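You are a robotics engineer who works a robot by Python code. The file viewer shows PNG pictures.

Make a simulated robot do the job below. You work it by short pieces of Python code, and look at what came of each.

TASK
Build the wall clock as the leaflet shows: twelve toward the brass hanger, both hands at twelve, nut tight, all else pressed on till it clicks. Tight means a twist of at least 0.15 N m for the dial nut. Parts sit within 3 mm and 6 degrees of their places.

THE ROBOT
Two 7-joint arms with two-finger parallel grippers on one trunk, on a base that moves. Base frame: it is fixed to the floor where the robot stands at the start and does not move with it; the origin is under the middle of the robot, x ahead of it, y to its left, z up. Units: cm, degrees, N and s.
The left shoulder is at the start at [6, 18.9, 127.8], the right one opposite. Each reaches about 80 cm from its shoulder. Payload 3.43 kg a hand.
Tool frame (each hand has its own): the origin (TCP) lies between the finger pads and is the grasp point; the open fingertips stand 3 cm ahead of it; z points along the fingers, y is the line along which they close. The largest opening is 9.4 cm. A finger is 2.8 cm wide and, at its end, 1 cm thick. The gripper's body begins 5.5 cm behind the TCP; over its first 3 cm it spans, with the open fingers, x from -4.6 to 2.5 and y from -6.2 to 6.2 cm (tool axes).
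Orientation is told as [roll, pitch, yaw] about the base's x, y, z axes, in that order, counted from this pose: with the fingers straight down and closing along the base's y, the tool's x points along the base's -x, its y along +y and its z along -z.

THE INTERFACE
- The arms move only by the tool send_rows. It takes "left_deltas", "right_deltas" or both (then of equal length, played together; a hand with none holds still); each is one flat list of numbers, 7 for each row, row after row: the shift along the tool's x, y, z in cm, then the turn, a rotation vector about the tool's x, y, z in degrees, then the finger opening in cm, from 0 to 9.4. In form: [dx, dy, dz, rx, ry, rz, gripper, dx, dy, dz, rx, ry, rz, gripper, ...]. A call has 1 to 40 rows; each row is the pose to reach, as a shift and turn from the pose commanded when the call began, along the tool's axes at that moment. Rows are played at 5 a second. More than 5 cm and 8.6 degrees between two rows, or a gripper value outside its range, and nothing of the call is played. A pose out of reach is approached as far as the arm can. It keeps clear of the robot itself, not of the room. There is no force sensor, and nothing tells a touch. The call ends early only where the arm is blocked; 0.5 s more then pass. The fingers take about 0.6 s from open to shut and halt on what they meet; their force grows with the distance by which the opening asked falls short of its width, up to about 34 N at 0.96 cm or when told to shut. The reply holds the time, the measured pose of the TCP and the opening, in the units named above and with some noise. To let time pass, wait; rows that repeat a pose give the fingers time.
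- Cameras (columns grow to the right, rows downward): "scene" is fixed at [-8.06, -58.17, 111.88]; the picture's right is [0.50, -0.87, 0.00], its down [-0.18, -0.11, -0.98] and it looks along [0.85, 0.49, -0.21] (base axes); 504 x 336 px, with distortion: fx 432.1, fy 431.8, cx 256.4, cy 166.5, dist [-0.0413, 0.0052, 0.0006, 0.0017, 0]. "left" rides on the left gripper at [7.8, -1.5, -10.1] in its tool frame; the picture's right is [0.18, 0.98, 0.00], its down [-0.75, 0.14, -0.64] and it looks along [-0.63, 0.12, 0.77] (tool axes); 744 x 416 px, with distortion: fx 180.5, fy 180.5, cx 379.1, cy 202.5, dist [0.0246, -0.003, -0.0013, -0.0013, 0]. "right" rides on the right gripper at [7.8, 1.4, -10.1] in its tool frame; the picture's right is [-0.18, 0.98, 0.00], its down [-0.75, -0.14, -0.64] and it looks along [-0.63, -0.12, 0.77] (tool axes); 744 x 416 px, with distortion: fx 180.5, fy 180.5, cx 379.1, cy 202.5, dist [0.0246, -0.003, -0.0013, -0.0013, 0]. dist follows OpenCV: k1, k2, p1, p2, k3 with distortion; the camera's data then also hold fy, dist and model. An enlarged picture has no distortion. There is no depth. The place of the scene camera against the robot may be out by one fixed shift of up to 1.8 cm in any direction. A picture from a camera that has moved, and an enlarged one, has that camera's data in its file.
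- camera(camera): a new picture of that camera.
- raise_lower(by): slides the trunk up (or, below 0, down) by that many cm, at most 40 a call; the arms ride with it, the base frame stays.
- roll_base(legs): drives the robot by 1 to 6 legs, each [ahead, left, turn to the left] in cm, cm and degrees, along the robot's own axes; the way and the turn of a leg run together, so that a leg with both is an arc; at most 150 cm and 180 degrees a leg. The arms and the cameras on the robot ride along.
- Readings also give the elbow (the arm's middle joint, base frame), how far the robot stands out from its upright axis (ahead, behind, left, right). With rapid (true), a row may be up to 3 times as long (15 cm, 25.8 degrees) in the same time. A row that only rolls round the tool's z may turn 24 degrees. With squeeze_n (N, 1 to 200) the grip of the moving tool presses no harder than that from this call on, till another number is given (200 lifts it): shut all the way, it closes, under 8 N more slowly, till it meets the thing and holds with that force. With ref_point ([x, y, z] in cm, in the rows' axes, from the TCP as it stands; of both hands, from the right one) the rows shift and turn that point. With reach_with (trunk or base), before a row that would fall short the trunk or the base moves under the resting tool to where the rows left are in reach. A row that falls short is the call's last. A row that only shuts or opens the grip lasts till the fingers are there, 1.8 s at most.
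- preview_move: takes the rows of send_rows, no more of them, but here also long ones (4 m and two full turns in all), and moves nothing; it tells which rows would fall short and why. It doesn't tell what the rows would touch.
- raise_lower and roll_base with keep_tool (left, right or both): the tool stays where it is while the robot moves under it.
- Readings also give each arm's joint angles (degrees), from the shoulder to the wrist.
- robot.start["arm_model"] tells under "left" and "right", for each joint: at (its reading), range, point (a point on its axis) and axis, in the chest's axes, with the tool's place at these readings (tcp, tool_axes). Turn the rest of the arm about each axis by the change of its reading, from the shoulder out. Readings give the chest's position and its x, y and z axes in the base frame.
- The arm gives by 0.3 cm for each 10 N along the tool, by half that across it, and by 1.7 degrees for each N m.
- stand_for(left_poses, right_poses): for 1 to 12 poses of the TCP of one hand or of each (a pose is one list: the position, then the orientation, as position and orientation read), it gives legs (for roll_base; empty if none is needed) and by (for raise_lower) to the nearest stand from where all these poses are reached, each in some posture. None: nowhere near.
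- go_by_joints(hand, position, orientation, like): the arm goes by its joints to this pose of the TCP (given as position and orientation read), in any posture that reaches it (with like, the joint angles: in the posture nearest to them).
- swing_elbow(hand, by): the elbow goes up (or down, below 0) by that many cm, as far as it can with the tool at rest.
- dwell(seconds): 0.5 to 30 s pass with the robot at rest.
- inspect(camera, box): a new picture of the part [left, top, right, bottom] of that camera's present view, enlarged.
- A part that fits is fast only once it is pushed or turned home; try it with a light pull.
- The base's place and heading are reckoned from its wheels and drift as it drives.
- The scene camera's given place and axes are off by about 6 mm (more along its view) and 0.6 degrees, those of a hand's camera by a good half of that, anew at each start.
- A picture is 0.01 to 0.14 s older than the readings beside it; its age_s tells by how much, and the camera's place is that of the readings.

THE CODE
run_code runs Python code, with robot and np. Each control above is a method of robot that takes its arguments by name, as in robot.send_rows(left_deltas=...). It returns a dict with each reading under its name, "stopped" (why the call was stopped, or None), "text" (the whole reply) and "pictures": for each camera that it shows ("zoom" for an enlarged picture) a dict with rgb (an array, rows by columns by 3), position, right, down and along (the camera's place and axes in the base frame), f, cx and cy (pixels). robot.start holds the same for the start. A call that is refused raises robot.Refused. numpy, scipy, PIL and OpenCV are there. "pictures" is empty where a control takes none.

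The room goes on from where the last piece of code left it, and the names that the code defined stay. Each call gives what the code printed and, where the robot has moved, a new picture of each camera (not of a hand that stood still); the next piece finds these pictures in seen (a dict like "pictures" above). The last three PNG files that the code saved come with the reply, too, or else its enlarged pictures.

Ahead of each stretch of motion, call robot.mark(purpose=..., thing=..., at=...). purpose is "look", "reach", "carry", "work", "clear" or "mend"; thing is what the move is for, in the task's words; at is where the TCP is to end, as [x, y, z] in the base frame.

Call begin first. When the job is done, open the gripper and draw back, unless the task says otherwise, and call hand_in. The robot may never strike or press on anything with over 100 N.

Request:
begin()

```text
The code runs in /workdir/runs/start0.
time: 0.0
left_position: [40.69, 7.33, 109.39]
left_orientation: [0.1, 0.1, 0.0]
left_opening: 9.37
left_joint angles: [-18.5, 23.8, 19.2, 106.6, 0.0, 30.4, 18.5]
left_elbow: [24.77, 12.48, 151.63]
right_position: [34.53, -22.9, 108.59]
right_orientation: [0.0, 0.1, 0.0]
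right_opening: 9.4
right_joint angles: [8.0, 15.8, 20.9, 124.5, 0.0, 18.8, -8.0]
right_elbow: [22.37, -21.3, 153.45]
trunk travel left (down, up): [-85.0, 14.0]
robot x, y, heading: [-0.02, 0.07, 0.3]
stands out: [45.9, 23.0, 27.1, 29.1]
chest position: [0.18, -0.09, 127.7]
chest axes: [[1.0, 0.0, -0.0014], [0.0, 1.0, 0.0005], [0.0014, -0.0005, 1.0]]
at 0 s; pictures: scene, right, left
```

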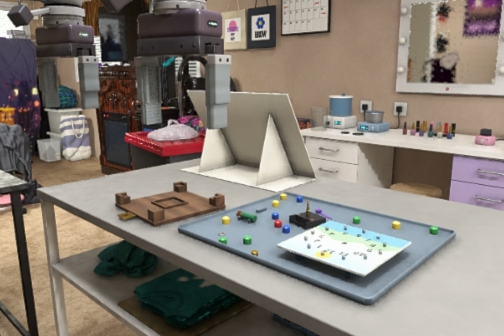

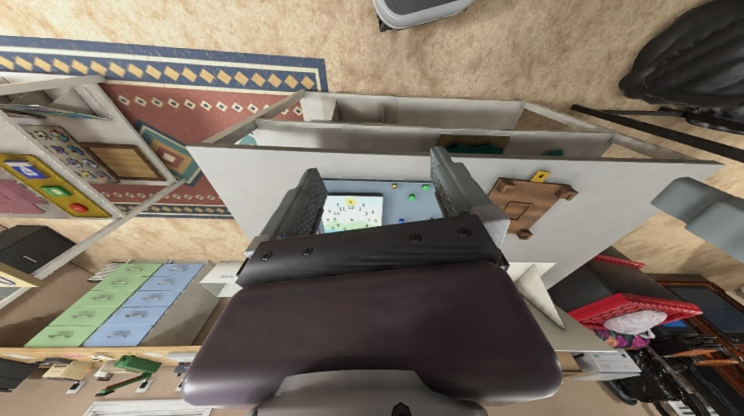

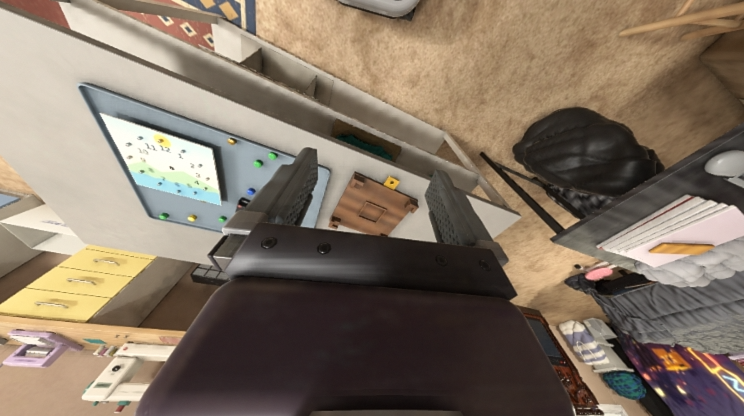

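```python
import json
print({k:(v if k not in('pictures','arm_model') else None) for k,v in robot.start.items()})
print(robot.start['arm_model'])
for c,p in robot.start['pictures'].items():
    print(c,{k:v for k,v in p.items() if k!='rgb'})
r1=robot.inspect(camera='scene',box=[100,170,290,290])
r2=robot.inspect(camera='scene',box=[260,190,460,310])
r3=robot.inspect(camera='scene',box=[160,80,340,200])
print({k:v for k,v in r1['pictures']['zoom'].items() if k!='rgb'}, r1['pictures']['zoom']['rgb'].shape)
```

```text
{'stopped': None, 'text': 'time: 0.0\nleft_position: [40.69, 7.33, 109.39]\nleft_orientation: [0.1, 0.1, 0.0]\nleft_opening: 9.37\nleft_joint angles: [-18.5, 23.8, 19.2, 106.6, 0.0, 30.4, 18.5]\nleft_elbow: [24.77, 12.48, 151.63]\nright_position: [34.53, -22.9, 108.59]\nright_orientation: [0.0, 0.1, 0.0]\nright_opening: 9.4\nright_joint angles: [8.0, 15.8, 20.9, 124.5, 0.0, 18.8, -8.0]\nright_elbow: [22.37, -21.3, 153.45]\ntrunk travel left (down, up): [-85.0, 14.0]\nrobot x, y, heading: [-0.02, 0.07, 0.3]\nstands out: [45.9, 23.0, 27.1, 29.1]\nchest position: [0.18, -0.09, 127.7]\nchest axes: [[1.0, 0.0, -0.0014], [0.0, 1.0, 0.0005], [0.0014, -0.0005, 1.0]]', 'time': 0.0, 'left_position': [40.69, 7.33, 109.39], 'left_orientation': [0.1, 0.1, 0.0], 'left_opening': 9.37, 'left_joint angles': [-18.5, 23.8, 19.2, 106.6, 0.0, 30.4, 18.5], 'left_elbow': [24.77, 12.48, 151.63], 'right_position': [34.53, -22.9, 108.59], 'right_orientation': [0.0, 0.1, 0.0], 'right_opening': 9.4, 'right_joint angles': [8.0, 15.8, 20.9, 124.5, 0.0, 18.8, -8.0], 'right_elbow': [22.37, -21.3, 153.45], 'trunk travel left (down, up)': [-85.0, 14.0], 'robot x, y, heading': [-0.02, 0.07, 0.3], 'stands out': [45.9, 23.0, 27.1, 29.1], 'chest position': [0.18, -0.09, 127.7], 'chest axes': [[1.0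, 0.0, -0.0014], [0.0, 1.0, 0.0005], [0.0014, -0.0005, 1.0]], 'pictures': None, 'arm_model': None}
{'left': {'at': [-18.49, 23.85, 19.16, 106.59, -0.02, 30.37, 18.5], 'range': [[-129.0, 129.0], [-18.0, 155.0], [-26.0, 95.0], [2.0, 147.0], [-164.0, 164.0], [-115.0, 55.0], [-172.0, 172.0]], 'point': [[5.83, 18.94, -9.96], [5.82, 18.94, 0.04], [11.88, 16.91, 14.57], [24.55, 12.68, 23.83], [31.54, 10.34, 18.13], [40.39, 7.38, 2.28], [40.41, 7.38, -4.72]], 'axis': [[-0.0014, 0.0005, 1.0], [0.3171, 0.9484, 0.0], [0.3171, 0.9484, 0.0], [0.3171, 0.9484, 0.0], [-0.4811, 0.1608, 0.8618], [0.3174, 0.9483, 0.0002], [-0.0019, 0.0005, 1.0]], 'slides': [False, False, False, False, False, False, False], 'tcp': [40.43, 7.37, -18.22], 'tool_axes': [[-1.0, 0.0001, -0.0019], [0.0001, 1.0, -0.0005], [0.0019, -0.0005, -1.0]]}, 'right': {'at': [7.96, 15.82, 20.92, 124.5, 0.01, 18.75, -7.98], 'range': [[-129.0, 129.0], [-18.0, 155.0], [-26.0, 95.0], [2.0, 147.0], [-164.0, 164.0], [-115.0, 55.0], [-172.0, 172.0]], 'point': [[5.83, -18.83, -9.94], [5.82, -18.82, 0.06], [10.08, -19.41, 15.34], [22.22, -21.11, 26.01], [28.24, -21.95, 18.94], [34.13, -22.78, 1.53], [34.14, -22.79, -5.47]], 'axis': [[0.0014, -0.0005, -1.0], [0.1385, 0.9904, -0.0003], [0.1385, 0.9904, -0.0003], [0.1385, 0.9904, -0.0003], [0.3201, -0.045, -0.9463], [0.1387, 0.9903, -0.0002], [0.0018, -0.0005, -1.0]], 'slides': [False, False, False, False, False, False, False], 'tcp': [34.17, -22.79, -18.97], 'tool_axes': [[-1.0, -0.0002, -0.0018], [-0.0002, 1.0, -0.0005], [0.0018, -0.0005, -1.0]]}}
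scene {'position': array([ -8.06, -58.17, 111.88]), 'right': array([ 0.499 , -0.8666,  0.    ]), 'down': array([-0.1842, -0.1061, -0.9772]), 'along': array([ 0.8468,  0.4876, -0.2125]), 'f': 432.1, 'cx': 256.4, 'cy': 166.5, 'fy': 431.8, 'dist': array([-0.0413,  0.0052,  0.0006,  0.0017,  0.    ]), 'model': 'radial', 'age_s': 0.039}
right {'position': array([ 26.76, -21.4 , 118.69]), 'right': array([ 1.831e-01,  9.830e-01, -2.000e-04]), 'down': array([ 0.7556, -0.1406,  0.6398]), 'along': array([ 0.6289, -0.1173, -0.7685]), 'f': 180.5, 'cx': 379.1, 'cy': 202.5, 'fy': 180.5, 'dist': array([ 0.0246, -0.003 , -0.0013, -0.0013,  0.    ]), 'model': 'radial', 'age_s': 0.041}
left {'position': array([ 32.92,   5.79, 119.4 ]), 'right': array([-0.1854,  0.9827,  0.001 ]), 'down': array([0.7536, 0.1415, 0.6419]), 'along': array([ 0.6306,  0.1197, -0.7668]), 'f': 180.5, 'cx': 379.1, 'cy': 202.5, 'fy': 180.5, 'dist': array([ 0.0246, -0.003 , -0.0013, -0.0013,  0.    ]), 'model': 'radial', 'age_s': 0.026}
{'position': array([ -8.06, -58.17, 111.88]), 'right': array([ 0.499 , -0.8666,  0.    ]), 'down': array([-0.1842, -0.1061, -0.9772]), 'along': array([ 0.8468,  0.4876, -0.2125]), 'f': 1136.1, 'cx': 415.4, 'cy': -2.8, 'age_s': 0.039} (332, 504, 3)
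at 0 s; pictures: 002_zoom.png, 003_zoom.png, 004_zoom.png
```

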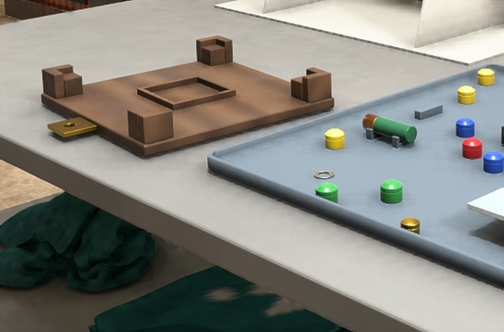

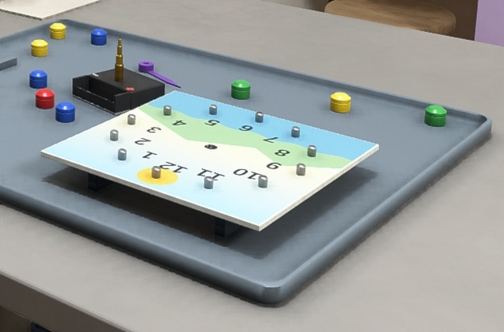

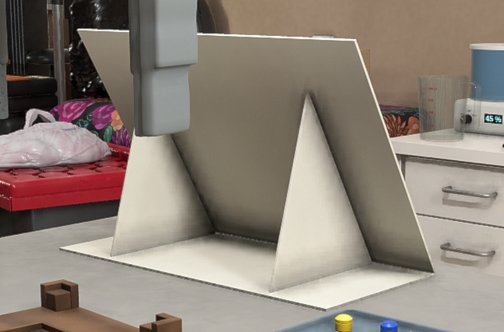

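```python
import cv2
from PIL import Image
from scipy.spatial.transform import Rotation as Rot
P0=robot.start['pictures']
a=robot.inspect(camera='left',box=[70,70,340,240])
b=robot.inspect(camera='left',box=[310,150,440,250])
c=robot.inspect(camera='right',box=[440,140,640,340])
ZA,ZB,ZC=[x['pictures']['zoom'] for x in (a,b,c)]
for z in (ZA,ZB,ZC): print({k:v for k,v in z.items() if k!='rgb'}, z['rgb'].shape)
```

```text
{'position': array([ 32.92,   5.79, 119.4 ]), 'right': array([-0.1854,  0.9827,  0.001 ]), 'down': array([0.7536, 0.1415, 0.6419]), 'along': array([ 0.6306,  0.1197, -0.7668]), 'f': 448.2, 'cx': 784.9, 'cy': 323.7, 'age_s': 0.026} (417, 744, 3)
{'position': array([ 32.92,   5.79, 119.4 ]), 'right': array([-0.1854,  0.9827,  0.001 ]), 'down': array([0.7536, 0.1415, 0.6419]), 'along': array([ 0.6306,  0.1197, -0.7668]), 'f': 754.4, 'cx': 388.5, 'cy': 218.5, 'age_s': 0.026} (417, 744, 3)
{'position': array([ 26.76, -21.4 , 118.69]), 'right': array([ 1.831e-01,  9.830e-01, -2.000e-04]), 'down': array([ 0.7556, -0.1406,  0.6398]), 'along': array([ 0.6289, -0.1173, -0.7685]), 'f': 379.9, 'cx': 42.2, 'cy': 130.6, 'age_s': 0.041} (417, 744, 3)
at 0 s; pictures: 005_zoom.png, 006_zoom.png, 007_zoom.png
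```

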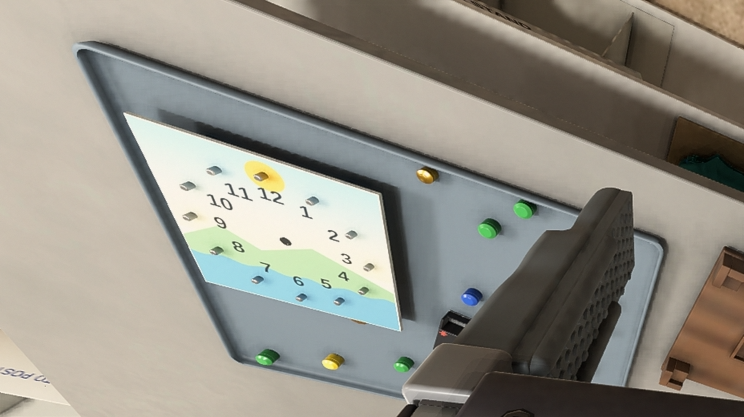

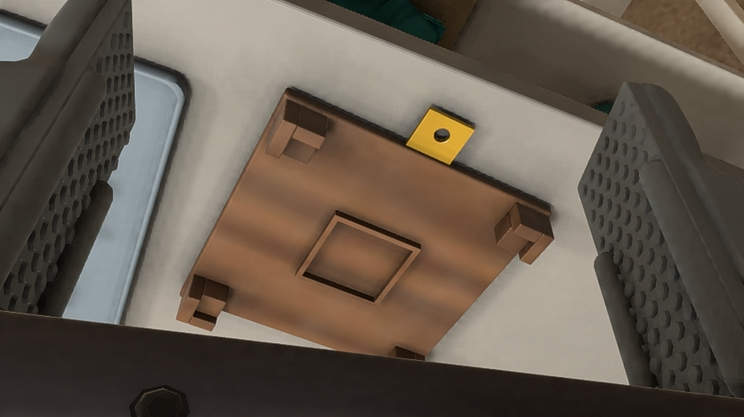

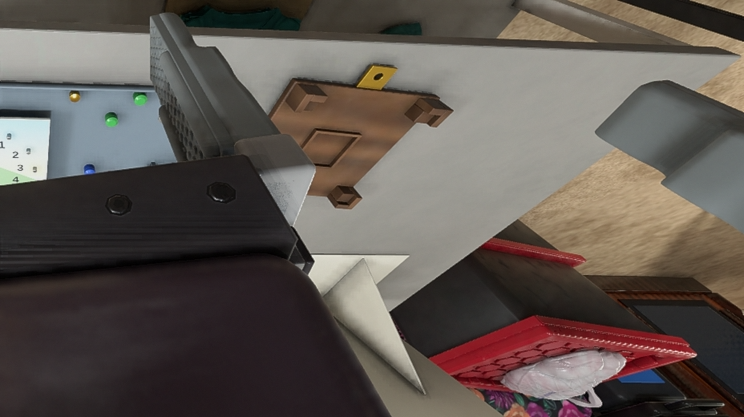

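```python
def ray(p,u,v):
    fx=p['f']; fy=p.get('fy',fx)
    if 'dist' in p and p['dist'] is not None:
        K=np.array([[fx,0,p['cx']],[0,fy,p['cy']],[0,0,1]])
        x,y=cv2.undistortPointsIter(np.array([[[u,v]]],float),K,np.array(p['dist'],float),None,None,(3,100,1e-9))[0,0]
    else:
        x=(u-p['cx'])/fx; y=(v-p['cy'])/fy
    d=np.array(p['along'])+x*np.array(p['right'])+y*np.array(p['down'])
    return np.array(p['position'],float), d/np.linalg.norm(d)
def onz(p,u,v,z):
    o,d=ray(p,u,v); return o+d*(z-o[2])/d[2]
def tri(*obs):
    A=np.zeros((3,3));b=np.zeros(3);rs=[]
    for p,u,v in obs:
        o,d=ray(p,u,v);M=np.eye(3)-np.outer(d,d);A+=M;b+=M@o;rs.append((o,M))
    X=np.linalg.solve(A,b)
    return X.round(2),[round(float(np.linalg.norm(M@(X-o))),2) for o,M in rs]
def proj(p,X):
    X=np.atleast_2d(np.array(X,float))-np.array(p['position'])
    Rm=np.array([p['right'],p['down'],p['along']]);c=X@Rm.T
    x=c[:,0]/c[:,2];y=c[:,1]/c[:,2]
    if 'dist' in p and p['dist'] is not None:
        k1,k2,p1,p2,k3=p['dist'];r2=x*x+y*y;g=1+k1*r2+k2*r2**2+k3*r2**3
        x,y=x*g+2*p1*x*y+p2*(r2+2*x*x), y*g+p1*(r2+2*y*y)+2*p2*x*y
    return np.squeeze(np.stack([p['f']*x+p['cx'],p.get('fy',p['f'])*y+p['cy']],1))
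S1,S2,S3=[r['pictures']['zoom'] for r in (r1,r2,r3)]
print('hanger',tri((ZB,441,135),(ZC,378,76),(S1,68,125)), tri((ZB,441,135),(ZC,378,76)))
print('dial hole',tri((ZA,285.5,241),(S2,210.5,146.5)))
print('dial corner', tri((ZA,124,113),(S2,260,227)), tri((ZA,381,193),(S2,41,153)),tri((ZA,401,330),(S2,173,92)),tri((ZA,206,283),(S2,379,145)))
print('nut',tri((ZA,427,175),(S1,410,224),(ZC,74,96)))
print('green',tri((ZA,524,210),(S1,326,188),(ZC,140,99)))
print('stand corner',tri((ZC,409,255),(S3,60,248)), 'tri top', tri((ZC,426,394),(S3,135,130)))
```

```text
hanger (array([57.55, 13.67, 80.32]), [0.29, 0.5, 0.3]) (array([58.33, 14.09, 79.18]), [0.21, 0.21])
dial hole (array([ 61.95, -35.86,  82.45]), [0.07, 0.07])
dial corner (array([ 51.85, -42.41,  82.3 ]), [0.14, 0.14]) (array([ 55.45, -25.68,  82.15]), [0.02, 0.02]) (array([ 71.93, -29.32,  82.31]), [0.07, 0.07]) (array([ 68.7 , -46.12,  82.34]), [0.14, 0.14])
nut (array([ 53.54, -22.32,  80.7 ]), [0.23, 0.1, 0.3])
green (array([ 55.22, -14.41,  81.05]), [0.26, 0.16, 0.36])
stand corner (array([97.65, 31.32, 81.14]), [0.15, 0.15]) tri top (array([118.47,  33.51,  94.47]), [2.19, 2.19])
at 0 s; pictures: none, as the robot has not moved
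```

```python
for uv in [(60,248),(325,308),(433,273),(215,235),(372,263),(268,293),(110,256)]:
    print(uv,onz(S3,*uv,79.7).round(1))
for uv in [(78,30),(355,40)]:
    for z in (95,97,99,101,103): print(uv,z,onz(S3,*uv,z).round(1))
ps=P0['scene']
for uv in [(37,189),(504,227),(420,335),(330,177)]:
    print(uv,onz(ps,*uv,79.6).round(1))
pr=P0['right'];pl=P0['left']
for uv in [(187,146),(722,164),(250,260)]:
    print('r',uv,onz(pr,*uv,79.6).round(1))
for uv in [(519,213),(0,213),(200,262)]:
    print('l',uv,onz(pl,*uv,79.6).round(1))
a=robot.inspect(camera='left',box=[0,170,120,270])
b=robot.inspect(camera='right',box=[170,230,290,320])
c=robot.inspect(camera='scene',box=[280,90,504,240])
```

```text
(60, 248) [102.9  35.5  79.7]
(325, 308) [94.7 -5.4 79.7]
(433, 273) [113.8  -9.2  79.7]
(215, 235) [118.8  23.1  79.7]
(372, 263) [114.8  -1.2  79.7]
(268, 293) [96.9  2.5 79.7]
(110, 256) [102.4  27.5  79.7]
(78, 30) 95 [323.8 210.3  95. ]
(78, 30) 97 [284.5 178.5  97. ]
(78, 30) 99 [245.2 146.7  99. ]
(78, 30) 101 [205.8 114.9 101. ]
(78, 30) 103 [166.5  83.1 103. ]
(355, 40) 95 [307.6  95.1  95. ]
(355, 40) 97 [270.2  76.9  97. ]
(355, 40) 99 [232.8  58.8  99. ]
(355, 40) 101 [195.4  40.6 101. ]
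(355, 40) 103 [158.   22.5 103. ]
(37, 189) [62.9 55.3 79.6]
(504, 227) [ 94.  -60.9  79.6]
(420, 335) [ 44.1 -52.   79.6]
(330, 177) [118.6 -12.1  79.6]
r (187, 146) [ 35.3 -65.7  79.6]
r (722, 164) [62.1 52.8 79.6]
r (250, 260) [ 77.6 -80.3  79.6]
l (519, 213) [62.  54.  79.6]
l (0, 213) [ 89.8 -93.5  79.6]
l (200, 262) [107.8 -50.   79.6]
at 0 s; pictures: 008_zoom.png, 009_zoom.png, 010_zoom.png
```

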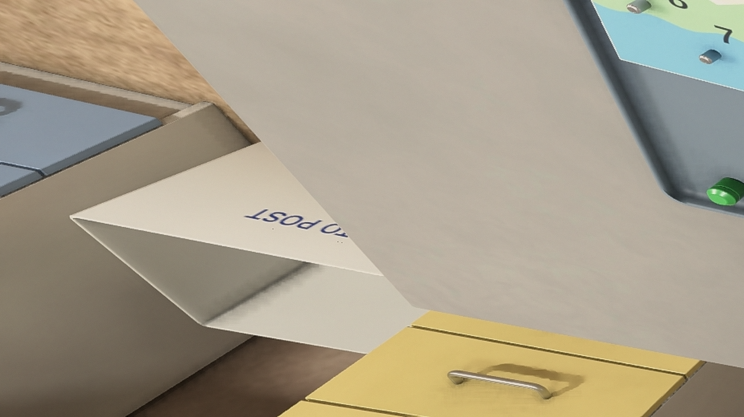

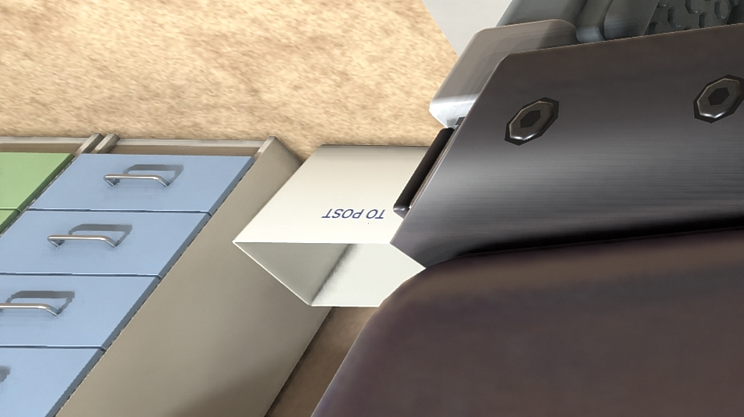

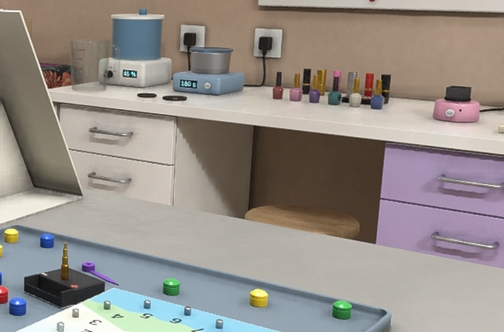

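```python
def ortho(p,z,x0,x1,y0,y1,s,grid=None):
    # top view: up = +x, left = +y ; s px per cm
    H=int((x1-x0)*s);W=int((y1-y0)*s)
    xs=x1-(np.arange(H)+.5)/s; ys=y1-(np.arange(W)+.5)/s
    X,Y=np.meshgrid(xs,ys,indexing='ij')
    pts=np.stack([X.ravel(),Y.ravel(),np.full(X.size,z)],1)
    c=(pts-np.array(p['position']))@np.array([p['right'],p['down'],p['along']]).T
    uv=proj(p,pts).astype(np.float32)
    bad=(c[:,2]<=0.01)|(np.hypot(c[:,0],c[:,1])>2.6*c[:,2])
    uv[bad]=-100
    im=cv2.remap(np.ascontiguousarray(p['rgb']),uv[:,0].reshape(H,W),uv[:,1].reshape(H,W),cv2.INTER_CUBIC)
    if grid:
        for x in np.arange(np.ceil(x0/grid)*grid,x1,grid):
            r=int((x1-x)*s);cv2.line(im,(0,r),(W,r),(255,255,0),1);cv2.putText(im,'%g'%x,(2,r-2),0,.4,(255,255,255),1)
        for y in np.arange(np.ceil(y0/grid)*grid,y1,grid):
            cc=int((y1-y)*s);cv2.line(im,(cc,0),(cc,H),(255,255,0),1);cv2.putText(im,'%g'%y,(cc+2,12),0,.4,(255,255,255),1)
    return im
def save(im,name): Image.fromarray(np.ascontiguousarray(im)).save(name)
save(ortho(pr,0,-50,300,-250,250,2,50),'m1.png')
save(ortho(pl,0,-50,300,-250,250,2,50),'m2.png')
save(cv2.resize(ps['rgb'],None,fx=2.5,fy=2.5,interpolation=cv2.INTER_CUBIC),'m3.png')
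U=np.array([.9755,-.22,0]);V=np.array([.22,.9755,0])
def onplane(p,u,v,P,n):
    o,d=ray(p,u,v); return o+d*((np.array(P)-o)@n)/(d@n)
for uv,P in [((355,40),(113.8,-9.2,79.7)),((78,30),(102.9,35.5,79.7))]:
    X=onplane(S3,*uv,P,V);print(X.round(1),X@U,X@V)
```

```text
[ 99.5  -6.  106.1] 98.3357493726206 16.061400000000003
[106.7  34.7 106. ] 96.42997037799272 57.268249999999995
at 0 s; pictures: m1.png, m2.png, m3.png
```

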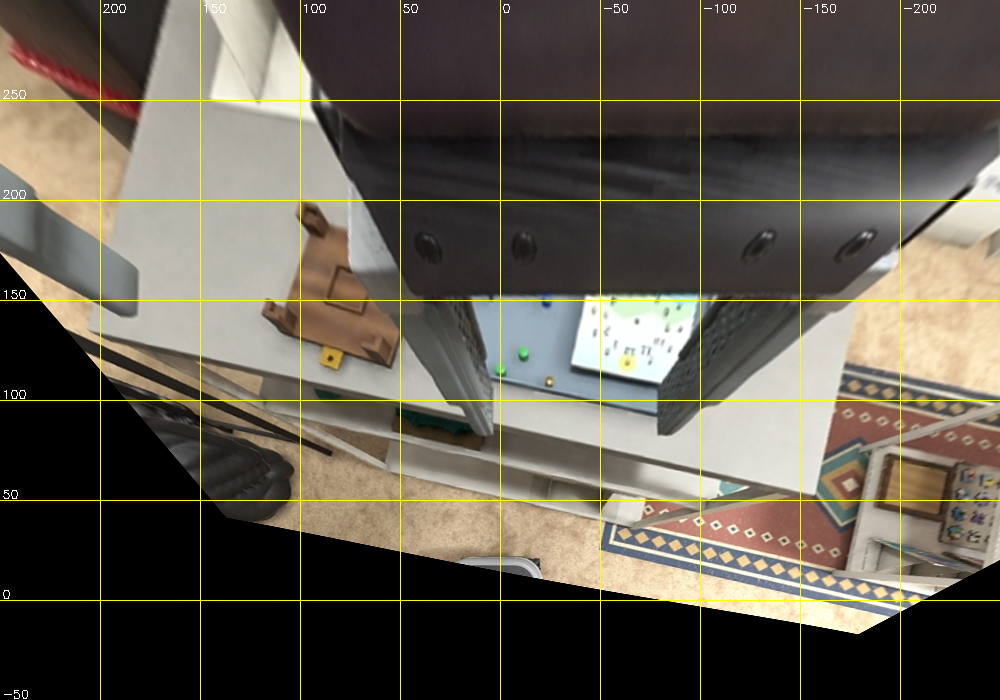

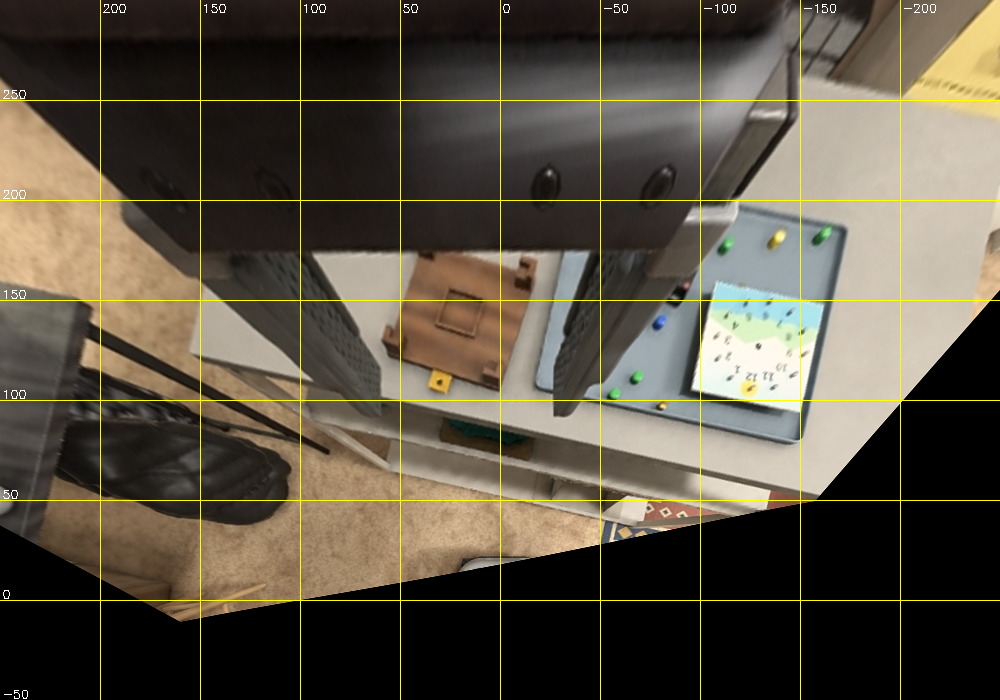

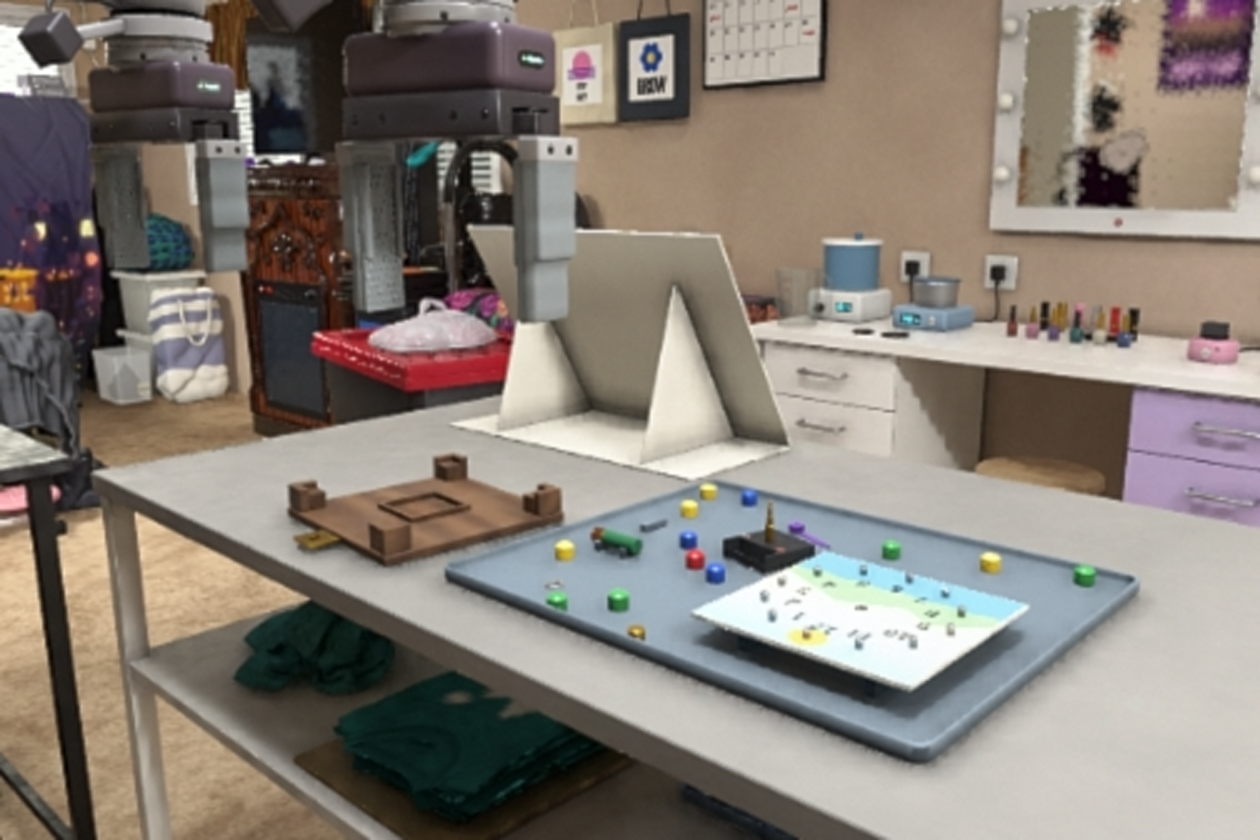

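```python
def zoom(cam,box,name=None,up=1):
    z=robot.inspect(camera=cam,box=[int(b) for b in box])['pictures']['zoom']
    if name:
        save(cv2.resize(z['rgb'],None,fx=up,fy=up,interpolation=cv2.INTER_CUBIC) if up!=1 else z['rgb'],name)
    return z
S4=zoom('scene',[205,200,289,256],'a.png',2)
S5=zoom('scene',[265,185,349,241],'b.png',2)
S6=zoom('scene',[110,175,230,235],'c.png',2)
```

```text
at 0 s; pictures: a.png, b.png, c.png
```

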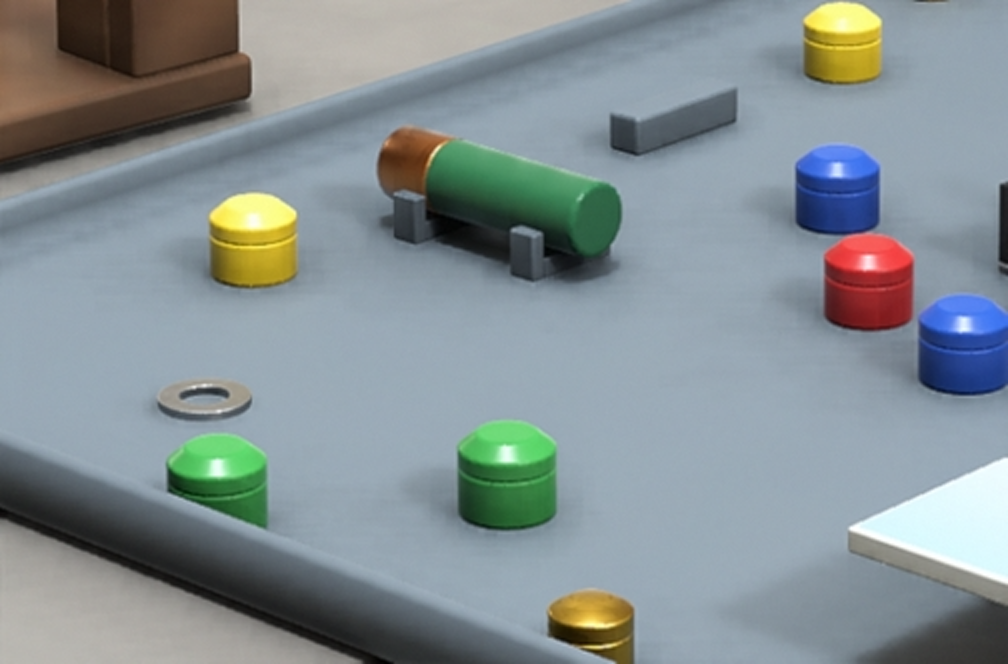

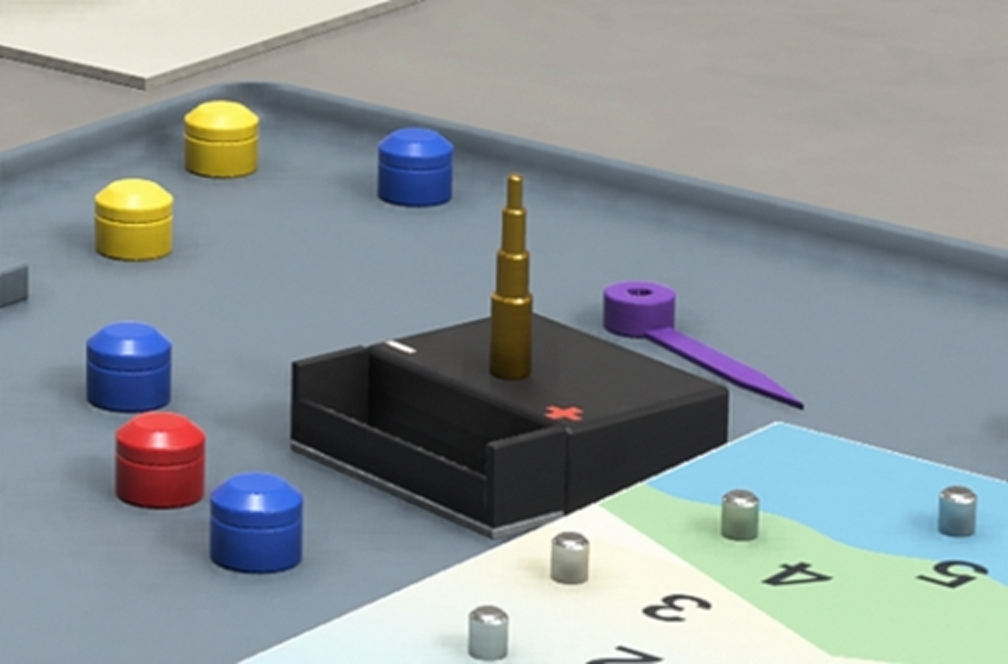

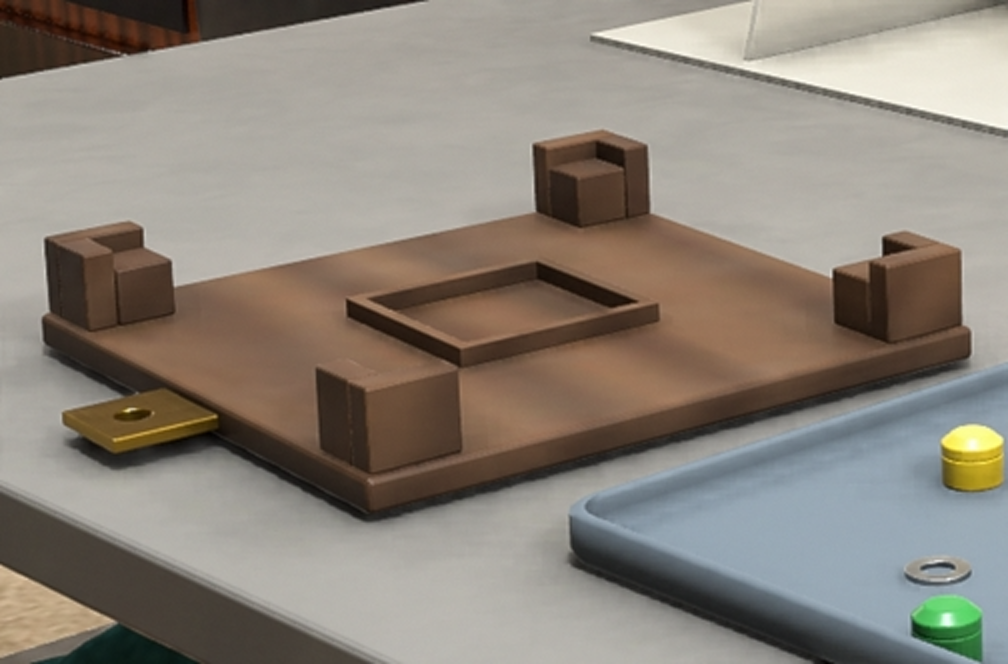

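```python
S7=zoom('scene',[335,200,461,284],'a.png',2)
S8=zoom('scene',[290,235,416,319],'b.png',2)
ZR1=zoom('right',[310,165,450,245],'c.png',1.5)
```

```text
at 0 s; pictures: a.png, b.png, c.png
```

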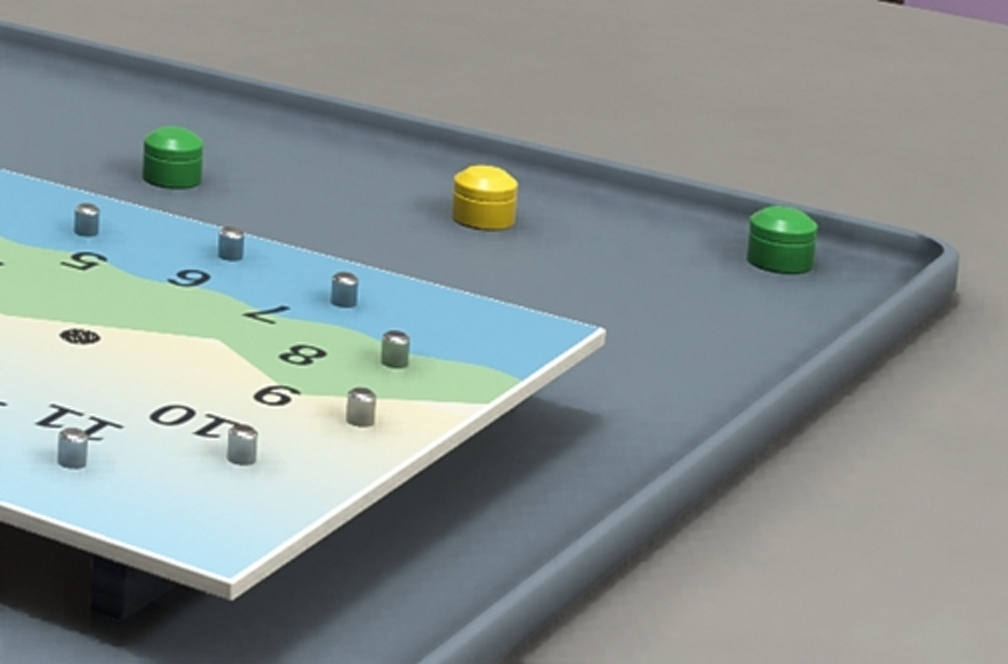

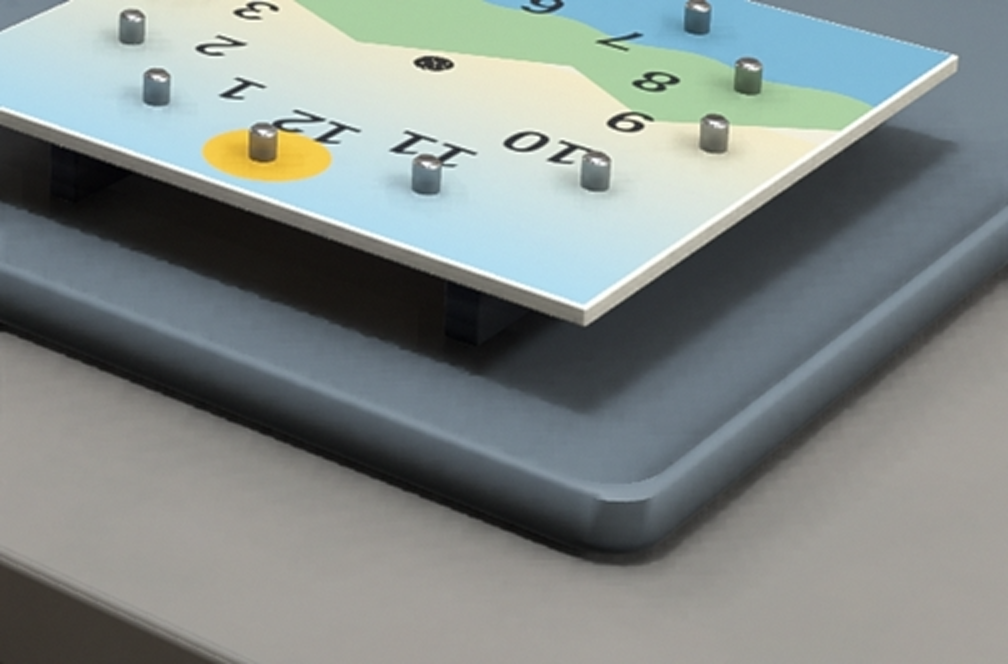

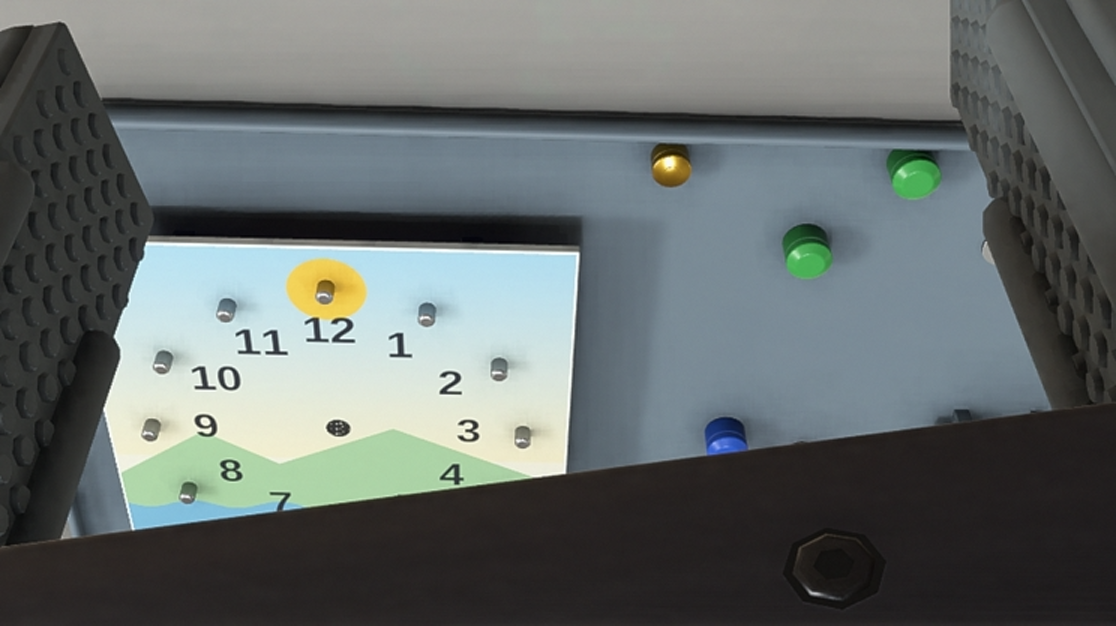

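```python
def up2(u,v,k=2): return ((u+.5)/k-.5,(v+.5)/k-.5)
items={'y1':(S4,253,265),'g1':(S4,217,510),'g2':(S4,507,505),'brass':(S4,591,655),'wash':(S4,205,400),'bat':(S4,500,235),'y2':(S5,133,243),'y3':(S5,222,162),'b1':(S5,128,393),'red':(S5,160,487),'b2':(S5,256,551),'b3':(S5,415,190),'purple':(S5,640,322),'g3':(S7,173,175),'y4':(S7,485,215),'g4':(S7,782,258)}
for k,(p,u,v) in items.items():
    X=onz(p,*up2(u,v),80.0);print(k,X.round(1),'uv',round(X@U,1),round(X@V,1))
X=onz(S6,*up2(503,318),80.6);print('case',X.round(1),X@U,X@V)
for uv in [(187,146),(722,164),(300,150),(600,160)]:
    X=onz(pr,*uv,79.7);print(X.round(1),round(X@U,1),round(X@V,1))
ZZ=zoom('right',[340,0,520,60],'a.png')
ZY=zoom('left',[300,0,480,60],'b.png')
```

```text
y1 [66.  -7.8 80. ] uv 66.1 6.9
g1 [ 55.9 -13.9  80. ] uv 57.6 -1.2
g2 [ 58.5 -17.8  80. ] uv 61.0 -4.5
brass [ 54.1 -22.   80. ] uv 57.6 -9.5
wash [ 59.9 -10.9  80. ] uv 60.8 2.5
bat [ 69.7 -10.9  80. ] uv 70.4 4.7
y2 [ 82.2 -11.6  80. ] uv 82.8 6.8
y3 [ 88.4 -10.6  80. ] uv 88.6 9.1
b1 [ 73.8 -15.9  80. ] uv 75.5 0.7
red [ 69.5 -18.8  80. ] uv 72.0 -3.0
b2 [ 67.5 -21.7  80. ] uv 70.6 -6.3
b3 [ 88.6 -15.1  80. ] uv 89.8 4.8
purple [ 82.6 -22.7  80. ] uv 85.6 -4.0
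g3 [ 80.2 -32.5  80. ] uv 85.3 -14.1
y4 [ 81.2 -40.7  80. ] uv 88.2 -21.9
g4 [ 81.8 -48.2  80. ] uv 90.4 -29.0
case [69.  10.8 80.6] 64.98001171488235 25.707821954537174
[ 35.3 -65.6  79.7] 48.9 -56.2
[62.  52.6 79.7] 48.9 65.0
[ 40.3 -42.   79.7] 48.6 -32.1
[55.6 25.  79.7] 48.7 36.6
at 0 s; pictures: a.png, b.png
```

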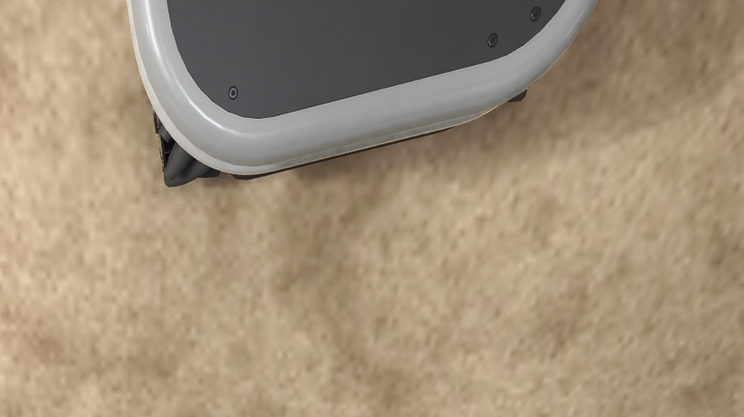

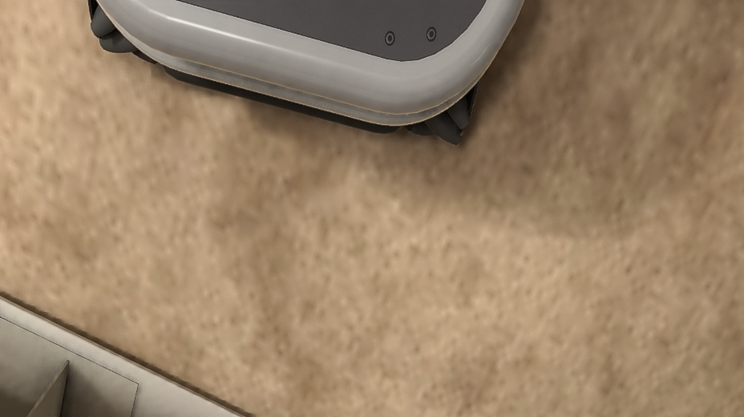

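```python
print(tri((ZZ,170,184),(ZY,103,50)),tri((ZZ,523,97),(ZY,461,142)))
for z in (5,15,25,30): print(z,onz(ZZ,350,152,z).round(1),onz(ZY,300,110,z).round(1))
from scipy.optimize import least_squares
AM=robot.start['arm_model']
R0=np.diag([-1.,1,-1])
def ori2R(o): return Rot.from_euler('xyz',o,degrees=True).as_matrix()@R0
def R2ori(R): return Rot.from_matrix(R@R0.T).as_euler('xyz',degrees=True)
def fk(h,q,full=False):
    m=AM[h];R=np.eye(3);t=np.zeros(3);pts=[]
    for i in range(7):
        ax=np.array(m['axis'][i]);ax/=np.linalg.norm(ax);p=np.array(m['point'][i])
        pts.append(R@p+t)
        Ri=Rot.from_rotvec(ax*np.radians(q[i]-m['at'][i])).as_matrix()
        t=R@(p-Ri@p)+t;R=R@Ri
    P=R@np.array(m['tcp'])+t;Rt=R@np.array(m['tool_axes']).T
    return (P,Rt,np.array(pts)) if full else (P,Rt)
def ik(h,P,Rt,q0,margin=3):
    rg=np.array(AM[h]['range']);lo=rg[:,0]+margin;hi=rg[:,1]-margin
    q0=np.clip(q0,lo+.01,hi-.01)
    def f(q):
        p,R=fk(h,q);return np.r_[p-P,20*Rot.from_matrix(R@Rt.T).as_rotvec(),.001*(q-q0)]
    s=least_squares(f,q0,bounds=(lo,hi));e=s.fun
    return s.x,np.linalg.norm(e[:3]),np.degrees(np.linalg.norm(e[3:6])/20)
print(fk('left',AM['left']['at']))
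for tilt in (0,10,20,30):
    for dz in (-15,-22,-30,-38):
        best=0
        for r in np.arange(45,75,1.):
            q,e,er=ik('right',np.array([5.8+r,-18.8,dz]),ori2R([0,-tilt,0]),np.array([0,60,20,60,0,40,0.]))
            if e<.05 and er<.2: best=r
            elif best: break
        print(tilt,dz,best,end=' | ')
    print()
```

```text
(array([ 21.24, -19.47,   4.3 ]), [0.31, 0.31]) (array([21.  , 18.81,  2.07]), [0.0, 0.0])
5 [22.  0.  5.] [22.1  1.1  5. ]
15 [22.4 -1.9 15. ] [23.1  1.5 15. ]
25 [22.9 -3.7 25. ] [24.   1.9 25. ]
30 [23.1 -4.7 30. ] [24.5  2.1 30. ]
(array([ 40.43,   7.37, -18.22]), array([[-1.0e+00,  1.0e-04,  1.9e-03],
       [ 1.0e-04,  1.0e+00, -5.0e-04],
       [-1.9e-03, -5.0e-04, -1.0e+00]]))
0 -15 49.0 | 0 -22 53.0 | 0 -30 55.0 | 0 -38 55.0 | 
10 -15 57.0 | 10 -22 60.0 | 10 -30 61.0 | 10 -38 60.0 | 
20 -15 64.0 | 20 -22 66.0 | 20 -30 65.0 | 20 -38 63.0 | 
30 -15 69.0 | 30 -22 69.0 | 30 -30 68.0 | 30 -38 66.0 |
at 0 s; pictures: none, as the robot has not moved
```

```python
tgt=22.3*U+9*V; t=-12.7
c,s=np.cos(np.radians(-t/2)),np.sin(np.radians(-t/2))
leg=np.array([[c,-s],[s,c]])@tgt[:2]/0.998
Rz=Rot.from_euler('z',t,degrees=True).as_matrix()
robot.mark(purpose='reach',thing='the clock parts on the table',at=list((tgt+Rz@np.array([40.7,7.3,109.4])).round(1)))
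r=robot.roll_base(legs=[[float(leg[0]),float(leg[1]),t]])
print(r['text'])
```

```text
time: 2.3
left_position: [65.22, 1.71, 109.35]
left_orientation: [0.1, 0.1, -13.3]
left_opening: 9.37
left_joint angles: [-18.5, 23.9, 19.1, 106.5, 0.0, 30.5, 18.5]
left_elbow: [50.84, 10.65, 151.71]
right_position: [52.19, -26.19, 108.57]
right_orientation: [0.0, 0.3, -13.3]
right_opening: 9.4
right_joint angles: [8.0, 15.9, 20.9, 124.4, 0.0, 18.9, -8.1]
right_elbow: [40.72, -21.83, 153.71]
trunk travel left (down, up): [-85.0, 14.0]
robot x, y, heading: [23.74, 4.12, -13.4]
stands out: [46.1, 26.3, 27.1, 29.1]
chest position: [24.0, 3.91, 127.71]
chest axes: [[0.9733, -0.2295, -0.0029], [0.2295, 0.9733, 0.0003], [0.0027, -0.001, 1.0]]
at 2 s; pictures: scene, right, left
```

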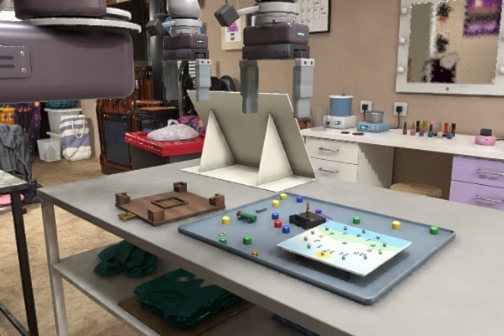

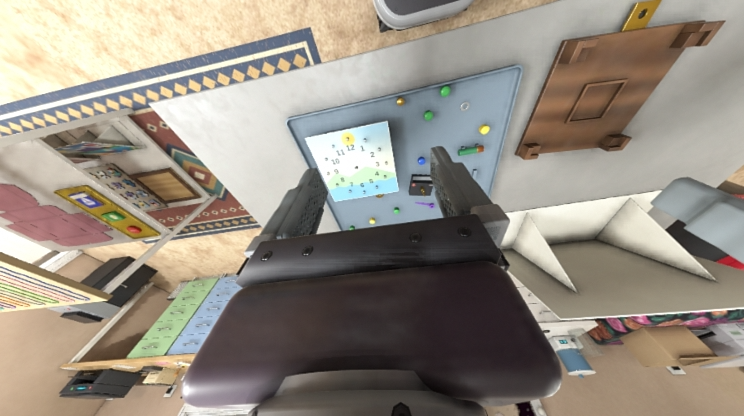

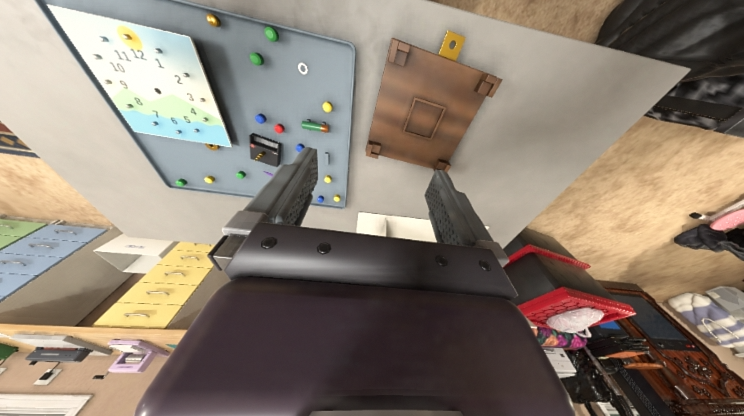

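```python
P1=dict(seen)
L1=zoom('left',[150,90,370,214],'a.png',1.5)
R1=zoom('right',[330,110,530,232],'b.png',1.5)
L2=zoom('left',[290,20,570,180],'c.png',1.5)
R2=zoom('right',[490,170,744,330])
```

```text
at 2 s; pictures: a.png, b.png, c.png
```

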